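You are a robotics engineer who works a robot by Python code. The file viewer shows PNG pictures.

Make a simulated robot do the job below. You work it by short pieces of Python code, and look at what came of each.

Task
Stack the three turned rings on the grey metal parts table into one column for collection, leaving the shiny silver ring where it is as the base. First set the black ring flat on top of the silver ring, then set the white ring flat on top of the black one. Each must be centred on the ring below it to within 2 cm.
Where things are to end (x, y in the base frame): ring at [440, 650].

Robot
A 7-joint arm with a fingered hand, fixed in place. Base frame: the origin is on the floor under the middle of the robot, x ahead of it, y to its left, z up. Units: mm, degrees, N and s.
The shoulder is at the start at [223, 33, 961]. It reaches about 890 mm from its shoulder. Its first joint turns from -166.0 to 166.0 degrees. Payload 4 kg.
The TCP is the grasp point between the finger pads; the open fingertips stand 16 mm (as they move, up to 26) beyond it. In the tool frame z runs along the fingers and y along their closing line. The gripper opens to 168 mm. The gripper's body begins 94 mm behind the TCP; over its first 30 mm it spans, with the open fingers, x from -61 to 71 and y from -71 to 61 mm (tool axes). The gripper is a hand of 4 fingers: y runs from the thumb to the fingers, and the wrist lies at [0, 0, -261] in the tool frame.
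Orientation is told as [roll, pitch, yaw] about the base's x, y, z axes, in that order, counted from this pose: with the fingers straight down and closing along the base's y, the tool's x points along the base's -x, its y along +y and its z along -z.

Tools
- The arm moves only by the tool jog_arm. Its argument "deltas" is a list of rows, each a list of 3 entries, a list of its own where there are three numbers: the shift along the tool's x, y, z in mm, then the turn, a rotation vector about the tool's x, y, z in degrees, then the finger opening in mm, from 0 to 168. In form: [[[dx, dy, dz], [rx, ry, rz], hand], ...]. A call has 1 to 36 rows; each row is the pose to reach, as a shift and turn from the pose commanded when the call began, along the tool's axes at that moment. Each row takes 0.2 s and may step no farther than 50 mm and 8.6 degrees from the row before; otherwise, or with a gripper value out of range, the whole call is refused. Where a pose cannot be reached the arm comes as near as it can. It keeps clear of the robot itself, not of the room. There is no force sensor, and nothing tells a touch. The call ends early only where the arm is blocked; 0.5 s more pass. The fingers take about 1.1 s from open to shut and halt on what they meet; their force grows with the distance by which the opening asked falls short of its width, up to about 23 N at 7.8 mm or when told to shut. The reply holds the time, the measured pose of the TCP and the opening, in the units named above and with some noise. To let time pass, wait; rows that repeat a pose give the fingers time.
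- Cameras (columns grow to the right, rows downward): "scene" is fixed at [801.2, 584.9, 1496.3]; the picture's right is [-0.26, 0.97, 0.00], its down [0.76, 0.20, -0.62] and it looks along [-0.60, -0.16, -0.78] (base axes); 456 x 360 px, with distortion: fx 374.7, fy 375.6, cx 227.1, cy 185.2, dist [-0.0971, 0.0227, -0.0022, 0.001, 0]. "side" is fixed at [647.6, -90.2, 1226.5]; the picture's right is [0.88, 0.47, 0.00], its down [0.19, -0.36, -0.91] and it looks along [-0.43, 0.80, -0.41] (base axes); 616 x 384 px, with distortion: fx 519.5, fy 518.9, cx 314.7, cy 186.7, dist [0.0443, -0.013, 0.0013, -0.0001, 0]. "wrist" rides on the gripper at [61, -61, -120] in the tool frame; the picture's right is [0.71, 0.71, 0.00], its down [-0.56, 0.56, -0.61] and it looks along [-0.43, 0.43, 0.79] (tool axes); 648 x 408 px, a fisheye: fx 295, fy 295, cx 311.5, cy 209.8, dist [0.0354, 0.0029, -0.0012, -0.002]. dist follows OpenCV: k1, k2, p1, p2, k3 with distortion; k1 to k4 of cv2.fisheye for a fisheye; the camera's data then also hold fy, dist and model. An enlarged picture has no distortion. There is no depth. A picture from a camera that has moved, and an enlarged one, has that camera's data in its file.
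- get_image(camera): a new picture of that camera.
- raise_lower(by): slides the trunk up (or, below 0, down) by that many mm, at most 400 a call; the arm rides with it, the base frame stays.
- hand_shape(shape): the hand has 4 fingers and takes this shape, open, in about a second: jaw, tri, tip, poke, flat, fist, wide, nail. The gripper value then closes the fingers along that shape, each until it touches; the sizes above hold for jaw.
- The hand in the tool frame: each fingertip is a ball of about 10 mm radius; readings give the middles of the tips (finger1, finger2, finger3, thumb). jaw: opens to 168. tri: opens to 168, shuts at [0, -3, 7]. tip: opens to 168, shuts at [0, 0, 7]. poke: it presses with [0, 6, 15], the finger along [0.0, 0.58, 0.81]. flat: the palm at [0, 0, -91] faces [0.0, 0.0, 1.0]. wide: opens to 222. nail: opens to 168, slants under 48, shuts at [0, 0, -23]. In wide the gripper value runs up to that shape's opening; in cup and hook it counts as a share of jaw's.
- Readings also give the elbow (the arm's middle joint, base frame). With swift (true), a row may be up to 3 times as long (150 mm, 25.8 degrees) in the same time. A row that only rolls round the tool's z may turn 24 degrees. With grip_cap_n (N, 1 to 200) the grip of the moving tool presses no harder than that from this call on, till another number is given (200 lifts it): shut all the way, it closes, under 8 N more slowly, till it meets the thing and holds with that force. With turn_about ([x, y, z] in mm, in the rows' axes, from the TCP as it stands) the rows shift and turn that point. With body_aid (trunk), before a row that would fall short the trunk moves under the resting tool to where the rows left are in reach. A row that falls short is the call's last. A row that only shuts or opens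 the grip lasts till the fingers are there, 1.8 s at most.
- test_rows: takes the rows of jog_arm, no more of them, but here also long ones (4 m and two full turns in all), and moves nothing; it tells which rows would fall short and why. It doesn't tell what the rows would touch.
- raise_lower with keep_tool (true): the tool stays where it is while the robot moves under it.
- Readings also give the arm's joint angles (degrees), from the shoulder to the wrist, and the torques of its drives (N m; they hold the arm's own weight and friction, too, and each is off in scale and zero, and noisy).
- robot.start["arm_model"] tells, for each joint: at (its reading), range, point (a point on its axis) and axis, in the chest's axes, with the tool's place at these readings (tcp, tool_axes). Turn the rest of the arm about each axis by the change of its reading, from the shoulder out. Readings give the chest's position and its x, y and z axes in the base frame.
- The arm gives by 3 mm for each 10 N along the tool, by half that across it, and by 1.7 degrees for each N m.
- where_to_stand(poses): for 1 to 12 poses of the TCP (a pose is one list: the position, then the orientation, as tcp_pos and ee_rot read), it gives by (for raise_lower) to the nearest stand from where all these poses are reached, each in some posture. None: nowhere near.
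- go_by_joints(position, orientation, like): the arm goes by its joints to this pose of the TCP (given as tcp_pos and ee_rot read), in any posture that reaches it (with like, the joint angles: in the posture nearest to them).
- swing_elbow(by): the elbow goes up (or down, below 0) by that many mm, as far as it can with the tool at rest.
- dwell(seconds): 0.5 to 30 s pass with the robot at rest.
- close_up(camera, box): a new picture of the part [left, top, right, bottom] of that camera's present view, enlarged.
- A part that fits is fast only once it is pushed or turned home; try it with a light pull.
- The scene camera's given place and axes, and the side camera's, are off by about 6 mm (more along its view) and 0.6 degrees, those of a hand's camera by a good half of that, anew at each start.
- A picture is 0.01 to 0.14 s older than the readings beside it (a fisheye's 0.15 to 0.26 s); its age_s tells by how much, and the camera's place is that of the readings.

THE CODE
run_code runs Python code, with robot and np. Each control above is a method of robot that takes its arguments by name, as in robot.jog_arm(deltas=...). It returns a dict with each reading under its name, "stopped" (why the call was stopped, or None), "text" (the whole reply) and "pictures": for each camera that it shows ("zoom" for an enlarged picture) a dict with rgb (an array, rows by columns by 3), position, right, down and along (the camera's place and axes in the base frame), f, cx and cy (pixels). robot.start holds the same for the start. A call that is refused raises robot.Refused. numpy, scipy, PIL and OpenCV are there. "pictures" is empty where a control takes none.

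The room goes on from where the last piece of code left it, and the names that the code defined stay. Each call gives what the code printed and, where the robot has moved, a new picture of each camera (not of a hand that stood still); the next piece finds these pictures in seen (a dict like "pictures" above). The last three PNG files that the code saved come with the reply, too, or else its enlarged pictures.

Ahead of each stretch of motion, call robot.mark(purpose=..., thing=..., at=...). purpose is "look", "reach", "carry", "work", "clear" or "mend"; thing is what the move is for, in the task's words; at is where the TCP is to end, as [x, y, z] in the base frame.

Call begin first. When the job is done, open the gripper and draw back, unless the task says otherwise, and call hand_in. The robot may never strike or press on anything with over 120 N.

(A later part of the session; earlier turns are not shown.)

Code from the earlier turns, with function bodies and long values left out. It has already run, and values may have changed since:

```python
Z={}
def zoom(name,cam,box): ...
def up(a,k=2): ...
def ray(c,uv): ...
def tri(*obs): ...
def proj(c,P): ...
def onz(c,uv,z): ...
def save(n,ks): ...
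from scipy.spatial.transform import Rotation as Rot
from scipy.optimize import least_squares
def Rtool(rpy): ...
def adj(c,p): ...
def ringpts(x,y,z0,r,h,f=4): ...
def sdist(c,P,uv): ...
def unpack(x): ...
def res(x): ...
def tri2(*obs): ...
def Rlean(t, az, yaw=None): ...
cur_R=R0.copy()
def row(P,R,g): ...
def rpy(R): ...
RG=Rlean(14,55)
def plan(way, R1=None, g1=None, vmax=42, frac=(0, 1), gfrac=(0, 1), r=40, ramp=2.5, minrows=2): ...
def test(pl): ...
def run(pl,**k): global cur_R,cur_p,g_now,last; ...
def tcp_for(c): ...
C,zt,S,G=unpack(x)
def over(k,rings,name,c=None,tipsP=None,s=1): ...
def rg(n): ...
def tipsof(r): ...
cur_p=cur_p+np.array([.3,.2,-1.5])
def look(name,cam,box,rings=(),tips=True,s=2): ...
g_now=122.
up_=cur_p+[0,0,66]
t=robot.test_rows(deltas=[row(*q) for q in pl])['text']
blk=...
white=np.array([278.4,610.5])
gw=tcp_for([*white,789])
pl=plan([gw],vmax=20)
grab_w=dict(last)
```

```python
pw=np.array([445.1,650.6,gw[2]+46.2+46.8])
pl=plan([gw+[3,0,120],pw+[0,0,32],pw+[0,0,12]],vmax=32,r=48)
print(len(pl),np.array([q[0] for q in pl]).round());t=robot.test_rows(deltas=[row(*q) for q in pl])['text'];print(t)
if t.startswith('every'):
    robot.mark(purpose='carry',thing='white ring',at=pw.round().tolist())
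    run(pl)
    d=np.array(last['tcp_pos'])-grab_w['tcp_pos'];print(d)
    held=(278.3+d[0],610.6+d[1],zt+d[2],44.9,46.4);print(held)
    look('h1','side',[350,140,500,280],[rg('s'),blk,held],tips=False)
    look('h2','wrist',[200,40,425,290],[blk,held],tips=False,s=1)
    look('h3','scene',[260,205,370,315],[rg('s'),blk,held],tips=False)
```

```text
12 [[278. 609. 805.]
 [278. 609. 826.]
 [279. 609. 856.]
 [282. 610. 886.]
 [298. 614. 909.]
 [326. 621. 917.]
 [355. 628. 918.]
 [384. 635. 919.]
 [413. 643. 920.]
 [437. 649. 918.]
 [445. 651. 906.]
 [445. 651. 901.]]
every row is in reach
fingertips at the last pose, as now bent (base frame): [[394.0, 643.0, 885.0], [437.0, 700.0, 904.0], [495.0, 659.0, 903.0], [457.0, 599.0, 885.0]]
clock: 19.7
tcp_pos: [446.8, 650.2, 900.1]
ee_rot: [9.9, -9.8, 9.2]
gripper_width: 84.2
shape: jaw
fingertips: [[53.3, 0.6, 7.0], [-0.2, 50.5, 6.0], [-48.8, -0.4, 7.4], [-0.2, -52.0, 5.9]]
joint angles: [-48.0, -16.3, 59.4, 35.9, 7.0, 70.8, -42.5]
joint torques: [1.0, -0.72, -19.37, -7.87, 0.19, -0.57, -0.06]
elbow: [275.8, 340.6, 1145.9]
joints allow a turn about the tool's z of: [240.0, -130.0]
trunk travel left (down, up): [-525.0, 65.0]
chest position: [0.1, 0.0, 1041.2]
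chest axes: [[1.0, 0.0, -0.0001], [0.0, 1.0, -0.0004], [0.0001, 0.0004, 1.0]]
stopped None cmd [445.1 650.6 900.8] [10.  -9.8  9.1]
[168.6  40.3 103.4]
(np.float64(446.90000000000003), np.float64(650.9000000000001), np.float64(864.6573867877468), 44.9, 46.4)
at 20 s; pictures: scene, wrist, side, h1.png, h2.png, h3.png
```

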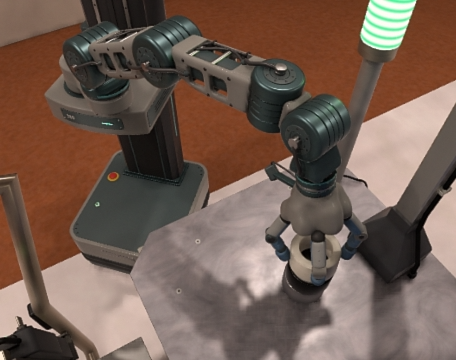

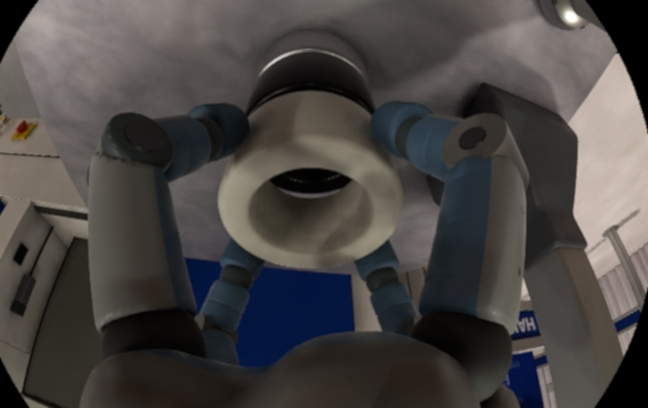

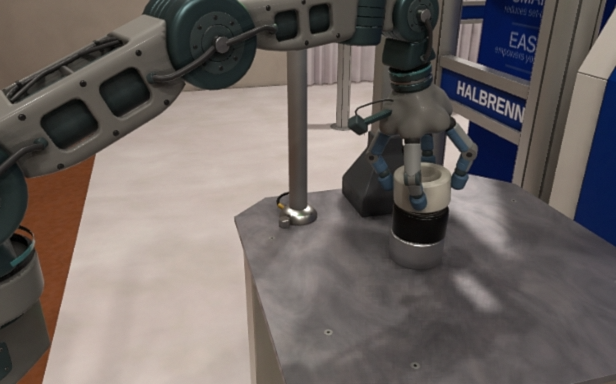

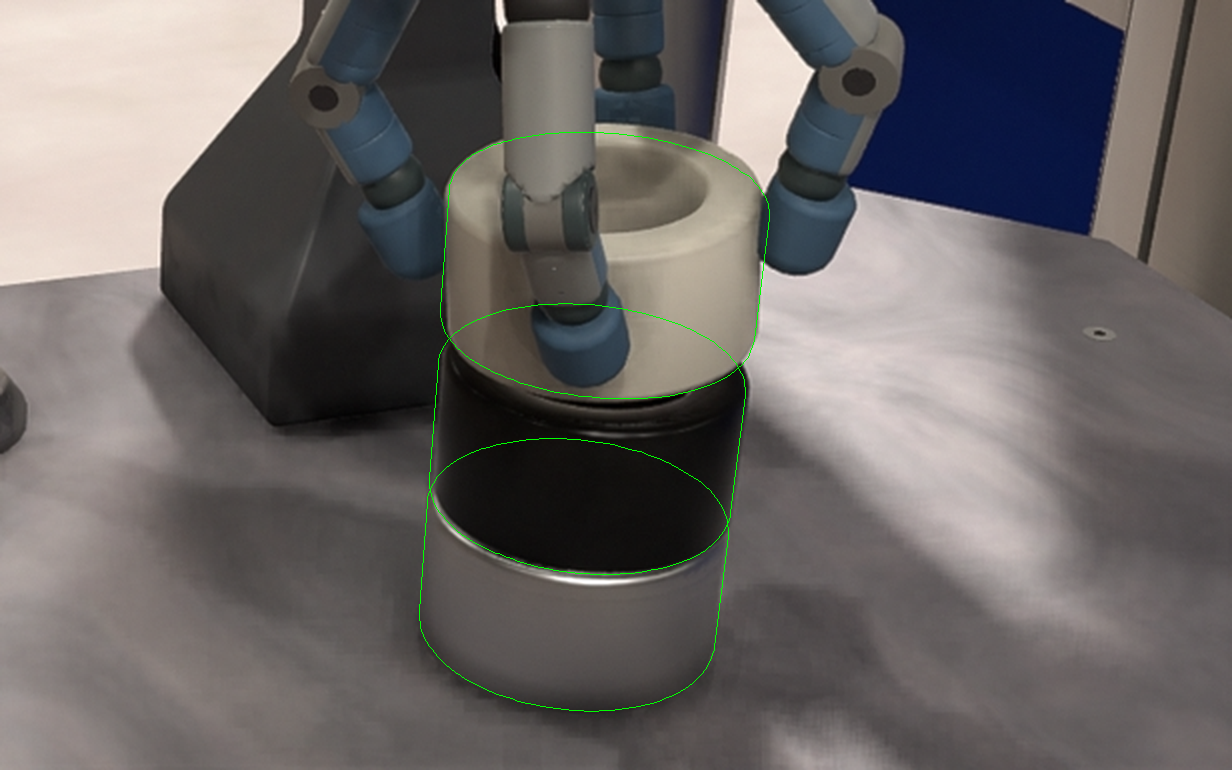

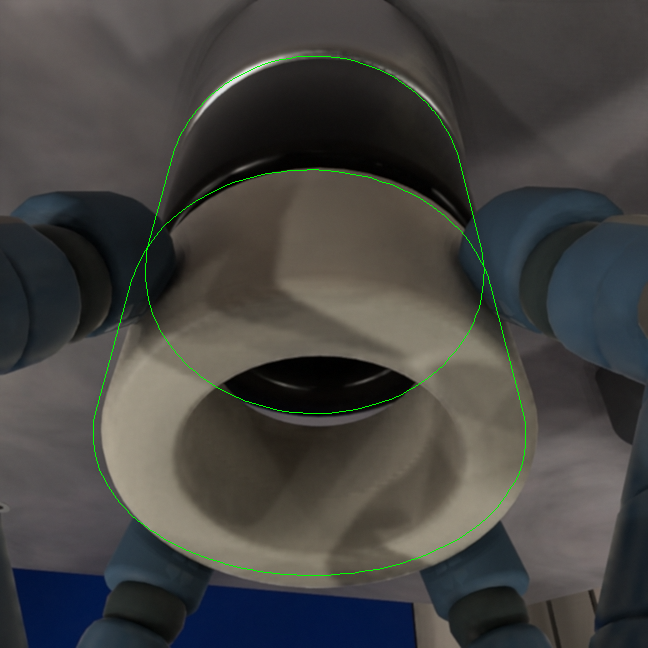

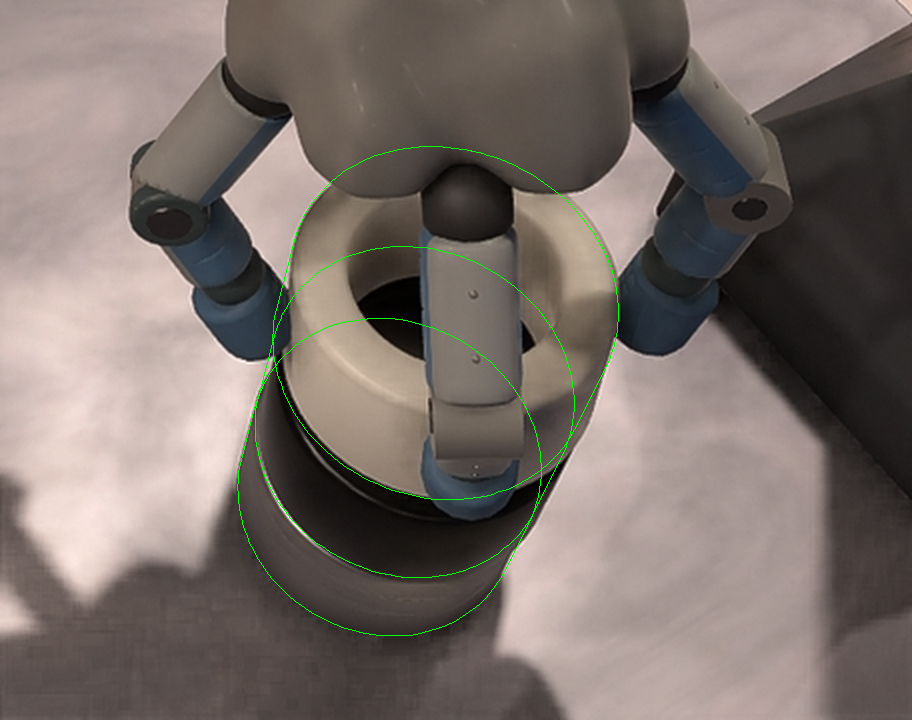

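```python
pw=cur_p+[0.5,0,-12.4]
robot.mark(purpose='carry',thing='white ring',at=pw.round().tolist())
pl=[(cur_p+(pw-cur_p)*u,RG,0.) for u in(.35,.7,.92,1)]
run(pl)
wht=(446.6,651.8,zt+93,44.9,46.4)
look('h1','side',[350,140,500,280],[],tips=False)
over('h1',[rg('s'),blk,wht],'h1b.png',s=2)
```

```text
clock: 21.0
tcp_pos: [446.5, 650.4, 893.1]
ee_rot: [9.7, -9.7, 9.0]
gripper_width: 84.2
shape: jaw
fingertips: [[53.3, 0.6, 7.0], [-0.2, 50.5, 6.0], [-48.8, -0.4, 7.4], [-0.2, -52.0, 5.9]]
joint angles: [-47.6, -16.7, 59.9, 36.6, 6.5, 69.8, -41.9]
joint torques: [-0.16, -0.18, -13.39, -5.04, 0.11, 0.18, -0.09]
elbow: [278.3, 345.3, 1142.5]
joints allow a turn about the tool's z of: [240.0, -130.0]
trunk travel left (down, up): [-525.0, 65.0]
chest position: [-0.3, -0.5, 1041.2]
chest axes: [[1.0, 0.0, 0.0003], [0.0, 1.0, 0.0002], [-0.0003, -0.0002, 1.0]]
stopped None cmd [445.6 650.6 888.4] [10.  -9.8  9.1]
at 21 s; pictures: scene, wrist, side, h1.png, h1b.png
```

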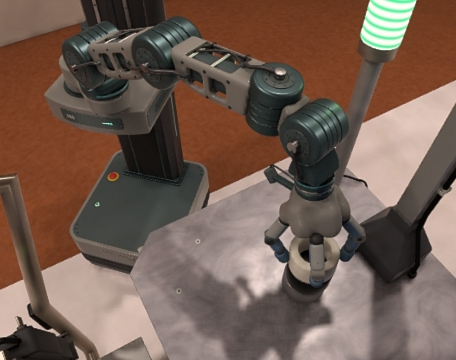

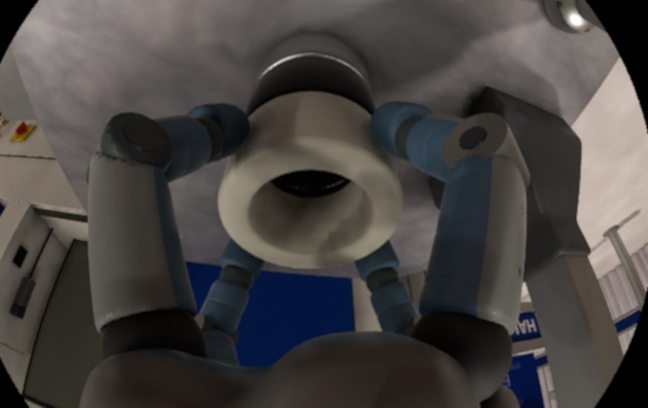

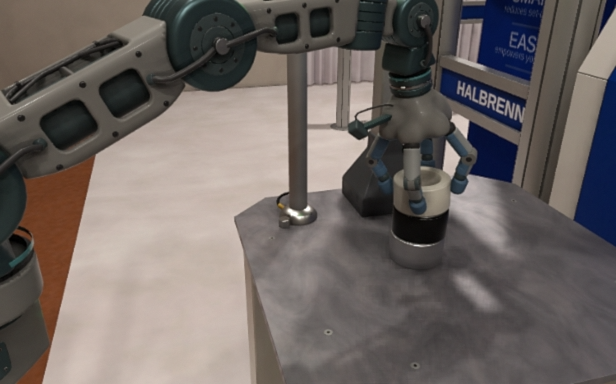

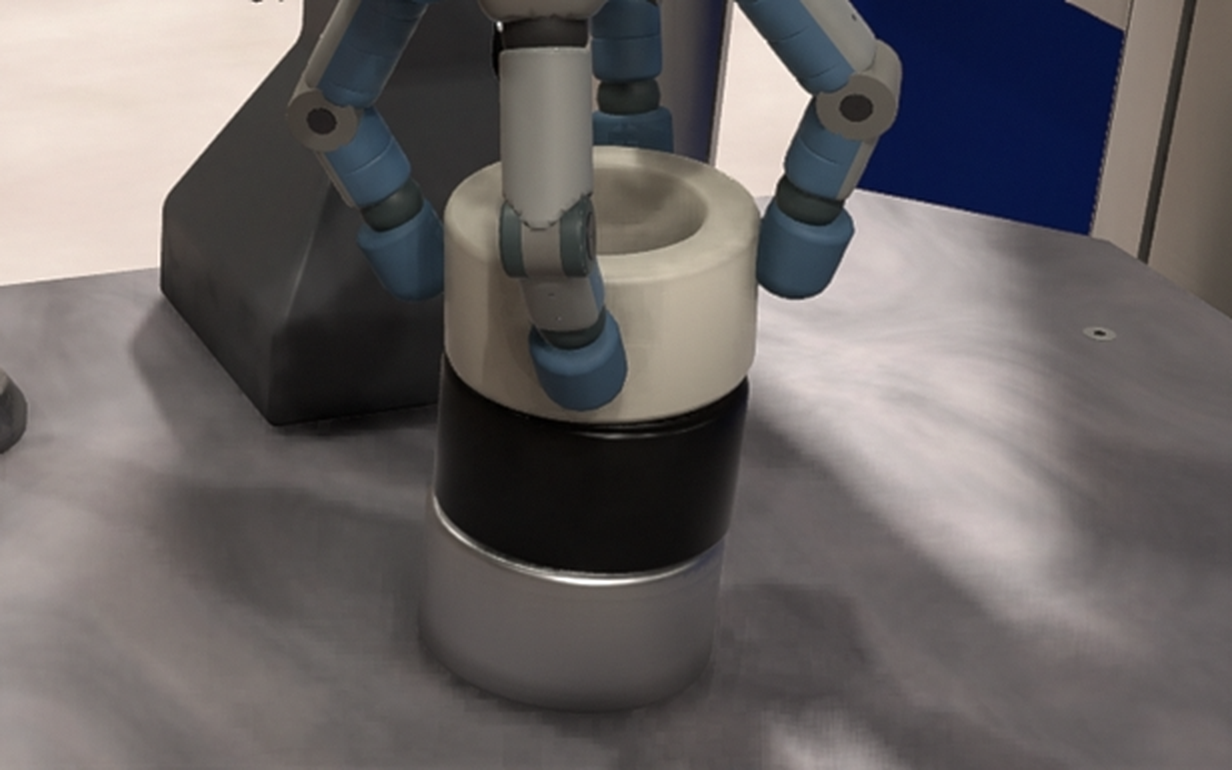

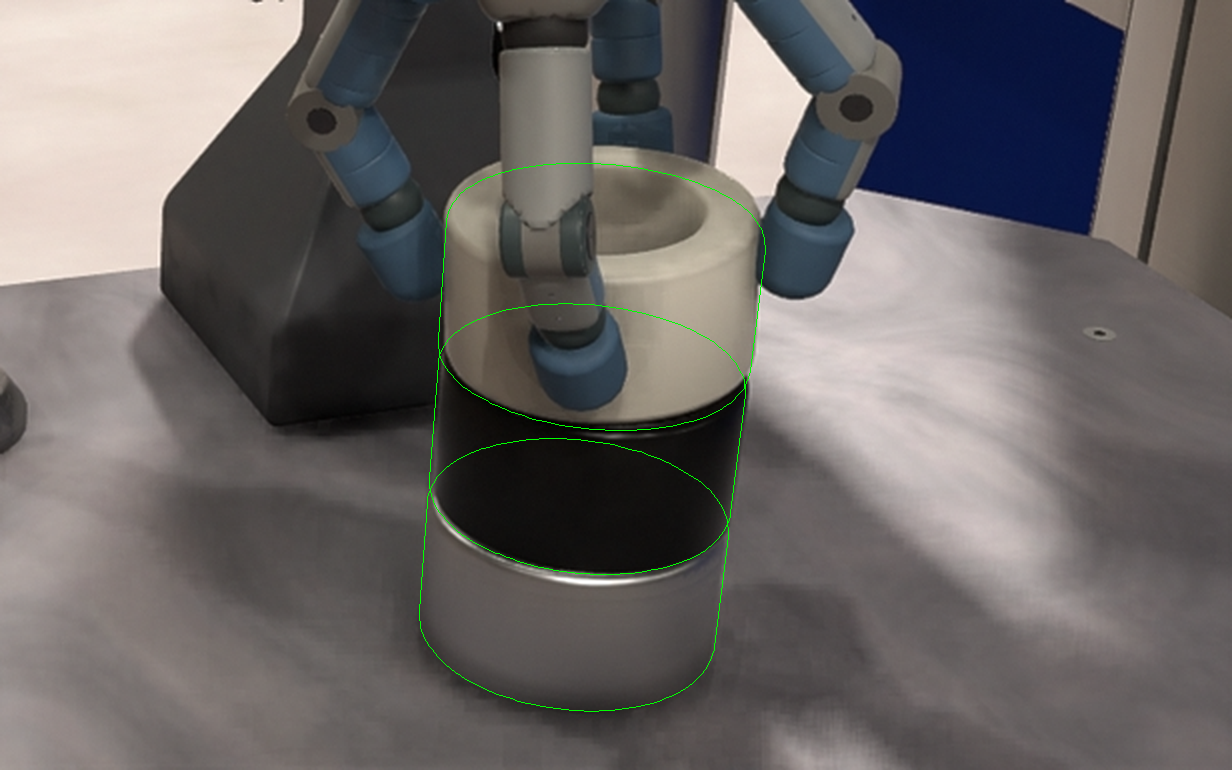

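```python
look('m1','side',[380,155,470,225],[],tips=False,s=1)
look('m2','wrist',[200,70,425,290],[],tips=False,s=1)
look('m3','scene',[280,225,350,295],[],tips=False,s=1)
```

```text
at 21 s; pictures: m1.png, m2.png, m3.png
```

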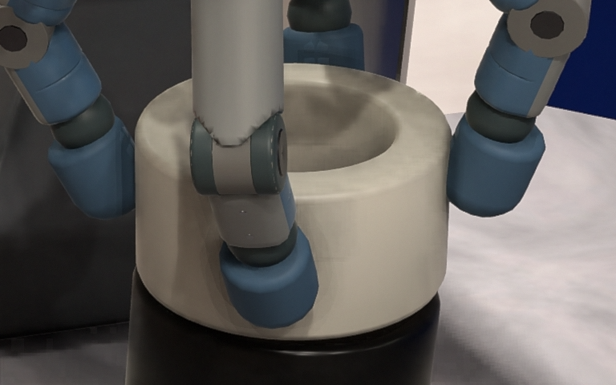

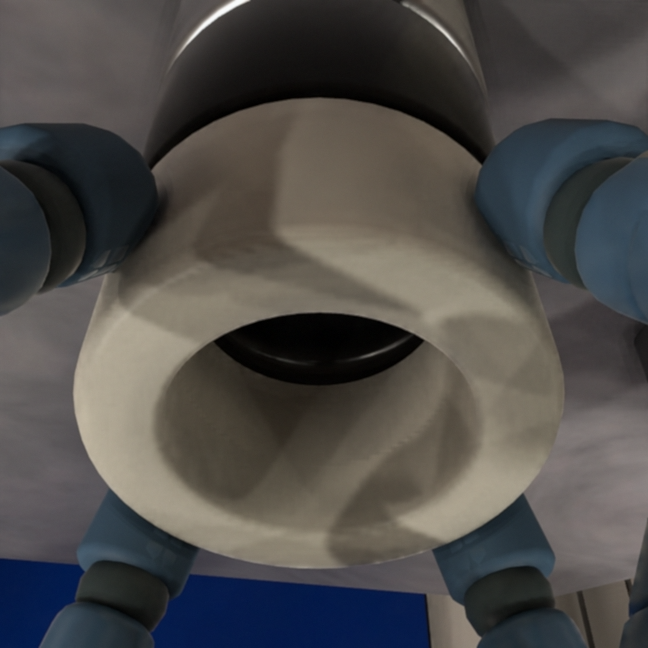

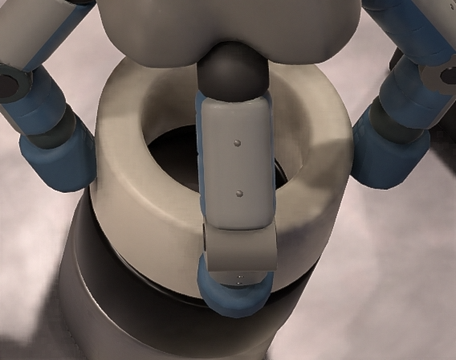

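```python
obs=[('m1',[(300,63),(135,150),(137,262),(449,140),(446,270),(300,340),(200,327),(400,321),(400,84),(165,92)]),
     ('m2',[(320,97),(74,395),(565,395),(318,568),(100,295),(540,297),(220,125),(420,122)]),
     ('m3',[(97,130),(352,140),(90,195),(150,268),(290,285),(325,235)])]
base=ringpts(0,0,-23.2,44.9,46.4)
def rs(q):
    P=base@Rot.from_rotvec([q[3],q[4],0],degrees=True).as_matrix().T+q[:3];r=[]
    for k,uv in obs: r+=list(sdist(C[k],P,uv)*((q[:3]-C[k]['position'])@C[k]['along'])/C[k]['f'])
    return r
s=least_squares(rs,[446.6,651.8,880,0,0]);q=s.x;print(q.round(1),np.round(s.fun,1))
Rt=Rot.from_rotvec([q[3],q[4],0],degrees=True).as_matrix();n=Rt[:,2];print(n,np.degrees(np.arccos(n[2])),np.degrees(np.arctan2(-n[1],-n[0])))
for t in (11.5,11,10.5,10):
    print(t,robot.test_rows(deltas=[row(cur_p,Rlean(t,55),0)])['text'].split('\n')[0][:160])
```

```text
[445.5 651.5 880.8   4.1  -3.4] [ 0.7 -1.9 -1.8  0.2  0.8  0.   0.4  0.9  0.7 -0.2  1.6  0.3  0.9  0.1
 -0.1  0.6  0.1  1.1 -1.1 -0.7  0.3 -2.5  1.1 -1.9]
[-0.06003062 -0.07164486  0.99562209] 5.363271601159642 50.04064577925595
11.5 every row is in reach
11 every row is in reach
10.5 every row is in reach
10 every row is in reach
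at 21 s; pictures: scene, wrist, side
```

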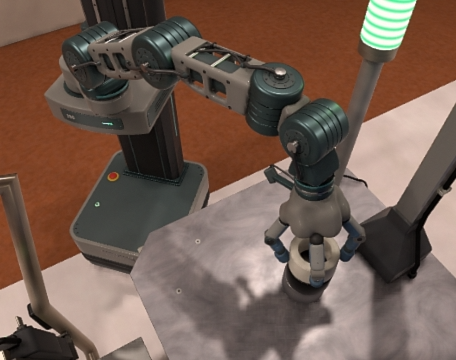

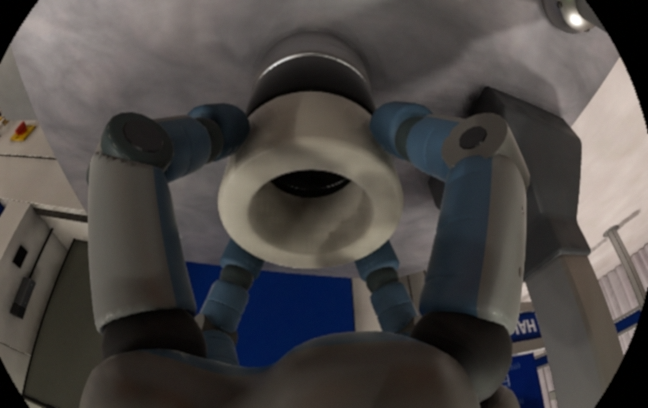

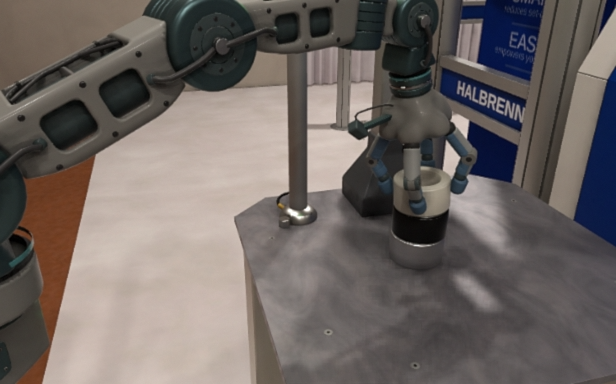

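```python
u55=np.array([np.cos(np.radians(55)),np.sin(np.radians(55)),0])
p1=cur_p+u55*2.4+[0,0,1.0];R1=Rlean(10.3,55)
lev=[(cur_p+(p1-cur_p)*a,Rlean(14-3.7*a,55),0.) for a in(.4,.8,1)]
sp,sR,sg=cur_p.copy(),cur_R.copy(),g_now
cur_p,cur_R,g_now=p1,R1,128.
ret=plan([p1+[0,0,78],[420,585,1010]],Rlean(15,55),128,vmax=32,frac=(0,.35),r=20)
cur_p,cur_R,g_now=sp,sR,sg
full=lev+[(p1,R1,128.)]+ret
print(np.array([q[0] for q in full]).round())
t=robot.test_rows(deltas=[row(*q) for q in full])['text'];print(t)
if t.startswith('every'):
    robot.mark(purpose='carry',thing='white ring',at=p1.round().tolist())
    run(lev)
    look('h1','side',[350,140,500,280],[rg('s'),blk,wht],tips=False)
```

```text
[[ 446.  651.  889.]
 [ 447.  652.  889.]
 [ 447.  653.  889.]
 [ 447.  653.  889.]
 [ 447.  653.  898.]
 [ 447.  653.  918.]
 [ 447.  653.  947.]
 [ 443.  642.  973.]
 [ 434.  620.  988.]
 [ 426.  600. 1000.]
 [ 422.  589. 1008.]
 [ 420.  585. 1010.]]
every row is in reach
fingertips at the last pose, as now bent (base frame): [[370.0, 578.0, 994.0], [412.0, 634.0, 1014.0], [468.0, 593.0, 1012.0], [431.0, 535.0, 995.0]]
clock: 22.1
tcp_pos: [446.4, 649.4, 891.7]
ee_rot: [7.7, -7.5, 9.3]
gripper_width: 84.2
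shape: jaw
fingertips: [[53.3, 0.6, 7.0], [-0.2, 50.5, 6.0], [-48.8, -0.4, 7.4], [-0.2, -52.0, 5.9]]
joint angles: [-59.0, -1.6, 69.7, 17.6, 7.2, 81.9, -46.3]
joint torques: [-0.1, -0.2, -16.62, -5.59, 0.11, -0.02, -0.04]
elbow: [270.3, 367.6, 1098.6]
joints allow a turn about the tool's z of: [220.0, -120.0]
trunk travel left (down, up): [-525.0, 65.0]
chest position: [0.9, -1.0, 1041.0]
chest axes: [[1.0, 0.0, 0.0001], [0.0, 1.0, 0.0], [-0.0001, 0.0, 1.0]]
stopped None cmd [447.  652.6 889.4] [ 7.3 -7.3  9.5]
at 22 s; pictures: scene, wrist, side, h1.png
```

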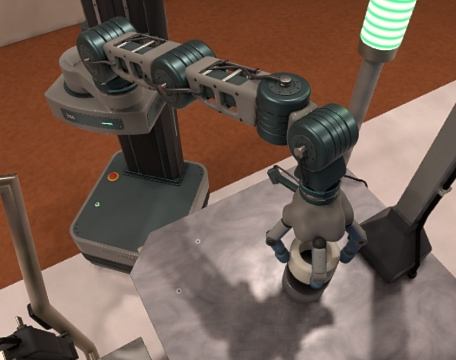

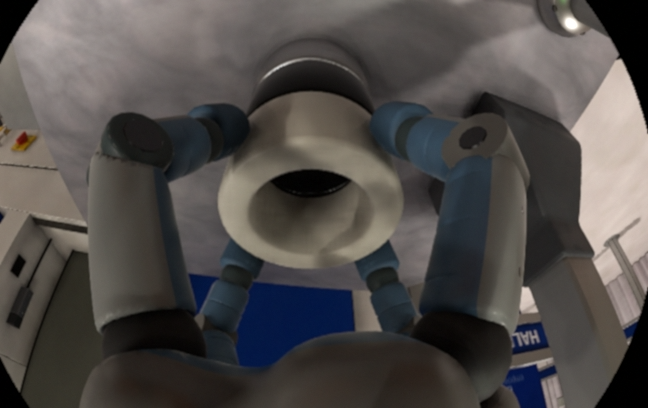

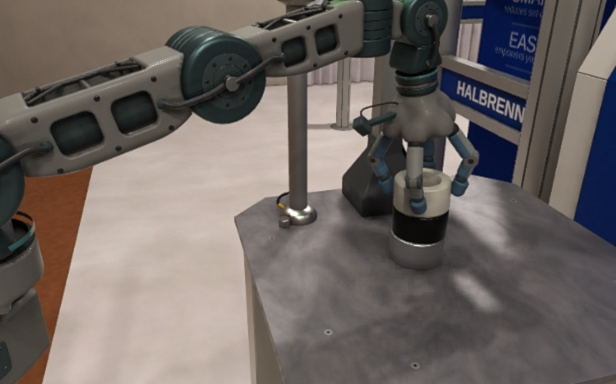

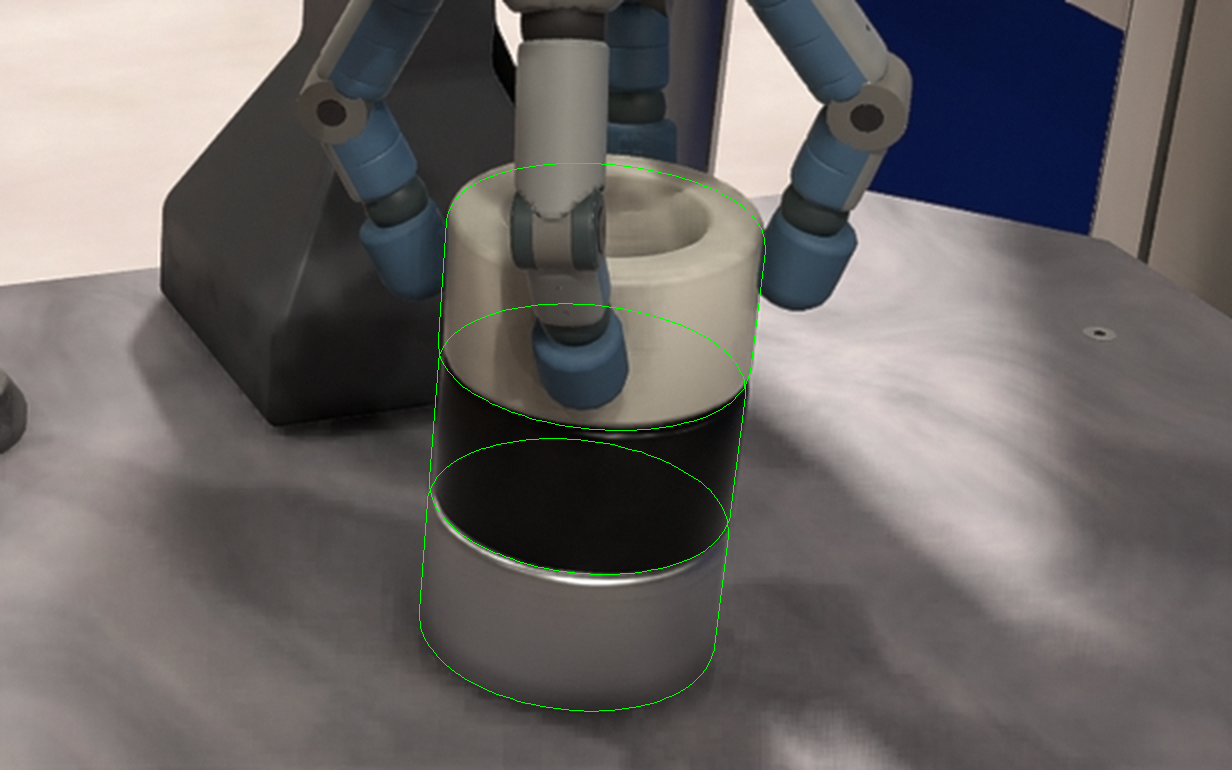

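```python
rest=[(p1,R1,128.)]+ret
t=robot.test_rows(deltas=[row(*q) for q in rest])['text'];print(t)
if t.startswith('every'):
    robot.mark(purpose='clear',thing='white ring',at=[420,585,1010])
    run(rest)
    look('e1','side',[350,140,500,280],[rg('s'),blk,wht],tips=False)
    look('e2','scene',[260,205,370,315],[rg('s'),blk,wht],tips=False)
    look('e3','side',[240,150,470,290],[],tips=False)
```

```text
every row is in reach
fingertips at the last pose, as now bent (base frame): [[369.0, 576.0, 993.0], [410.0, 632.0, 1013.0], [467.0, 592.0, 1012.0], [430.0, 534.0, 994.0]]
clock: 25.2
tcp_pos: [419.8, 583.0, 1008.6]
ee_rot: [11.3, -10.9, 8.9]
gripper_width: 127.8
shape: jaw
fingertips: [[73.5, 0.0, 7.2], [-0.7, 73.9, 6.5], [-74.1, -0.2, 7.1], [-0.2, -72.4, 6.8]]
joint angles: [-55.4, -5.0, 29.3, 66.4, 3.6, 68.7, -43.1]
joint torques: [0.38, -0.35, -14.0, -7.7, 0.18, -0.33, -0.09]
elbow: [234.2, 277.1, 1253.1]
joints allow a turn about the tool's z of: [210.0, -130.0]
trunk travel left (down, up): [-525.0, 65.0]
chest position: [0.6, 0.0, 1039.9]
chest axes: [[1.0, 0.0, 0.0], [0.0, 1.0, -0.0003], [0.0, 0.0003, 1.0]]
stopped None cmd [ 420.  585. 1010.] [ 10.7 -10.5   9. ]
at 25 s; pictures: scene, wrist, side, e1.png, e2.png, e3.png
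```

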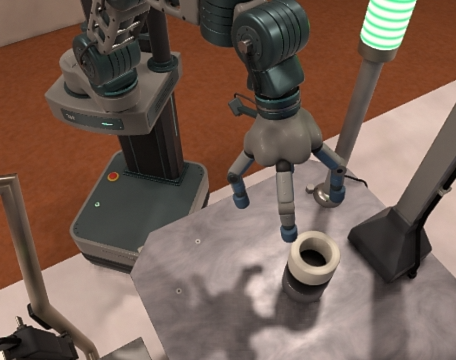

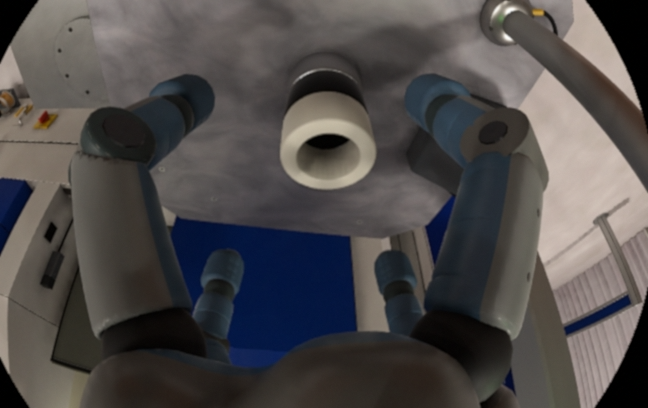

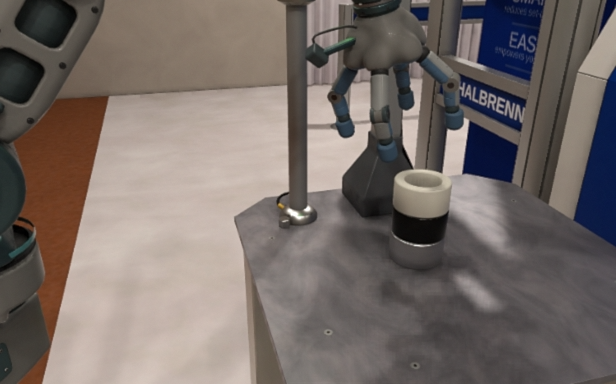

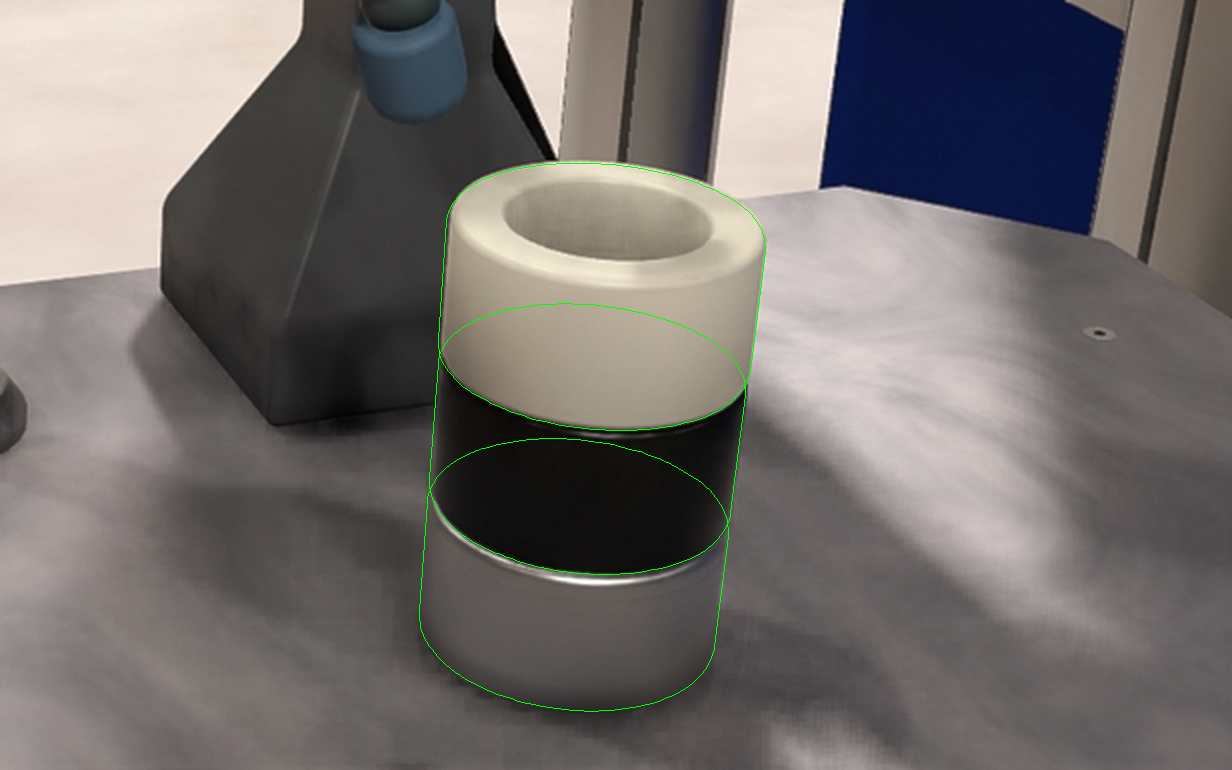

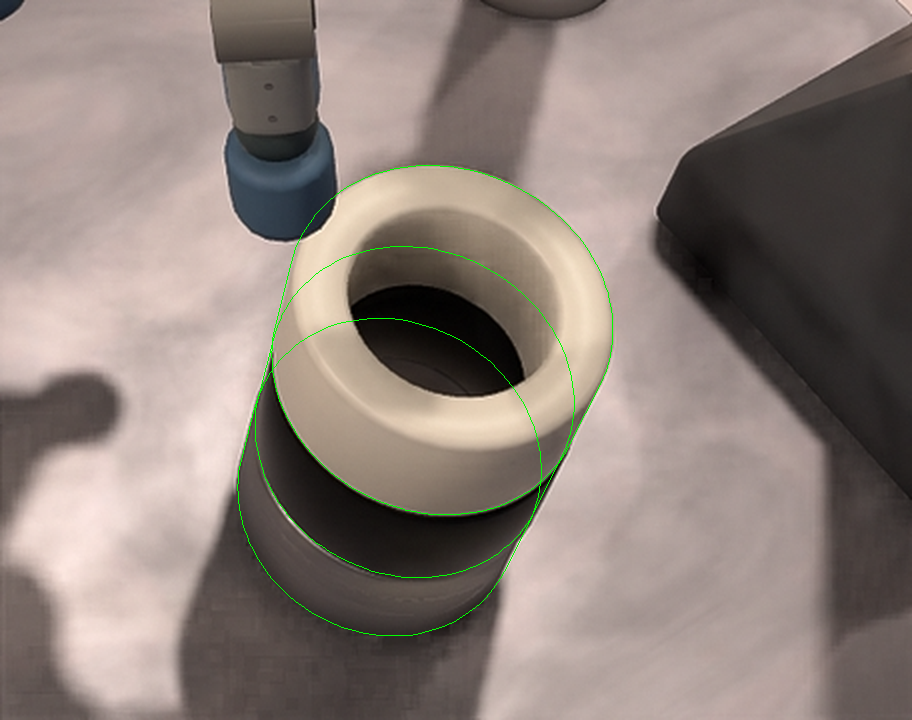

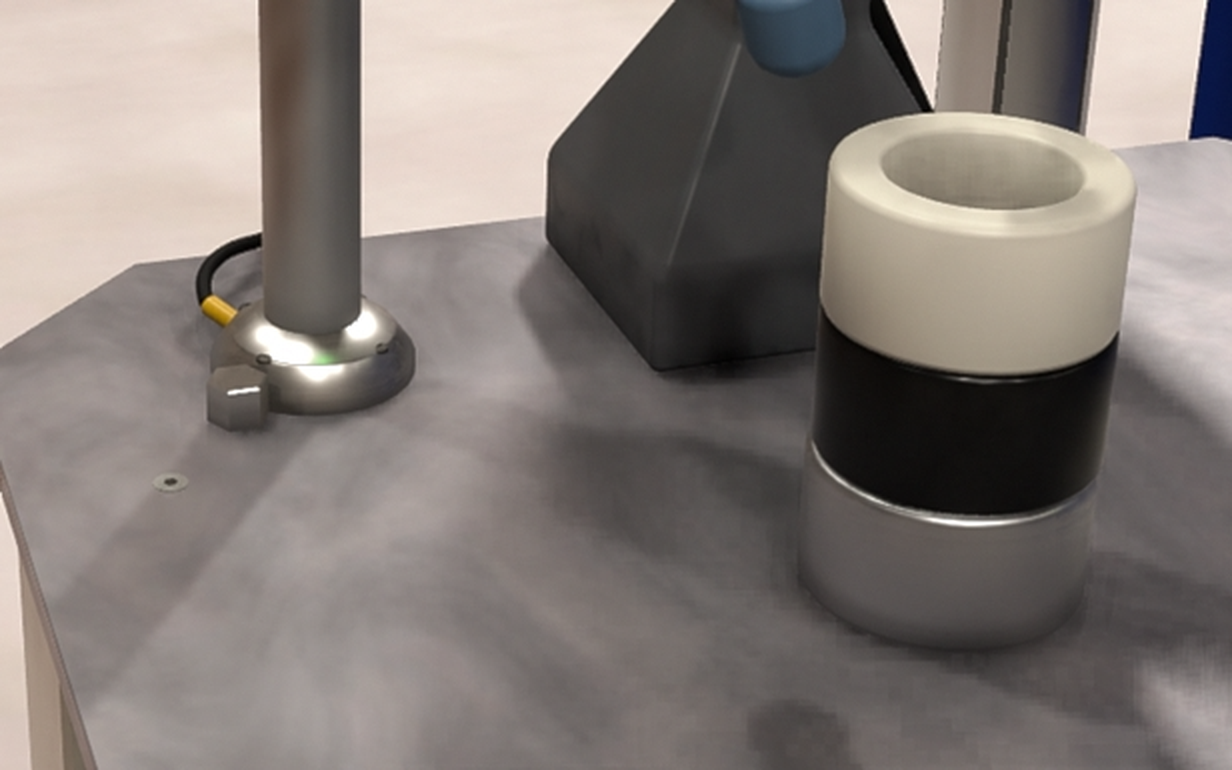

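Request:
hand_in()

```text
Handed in.
```

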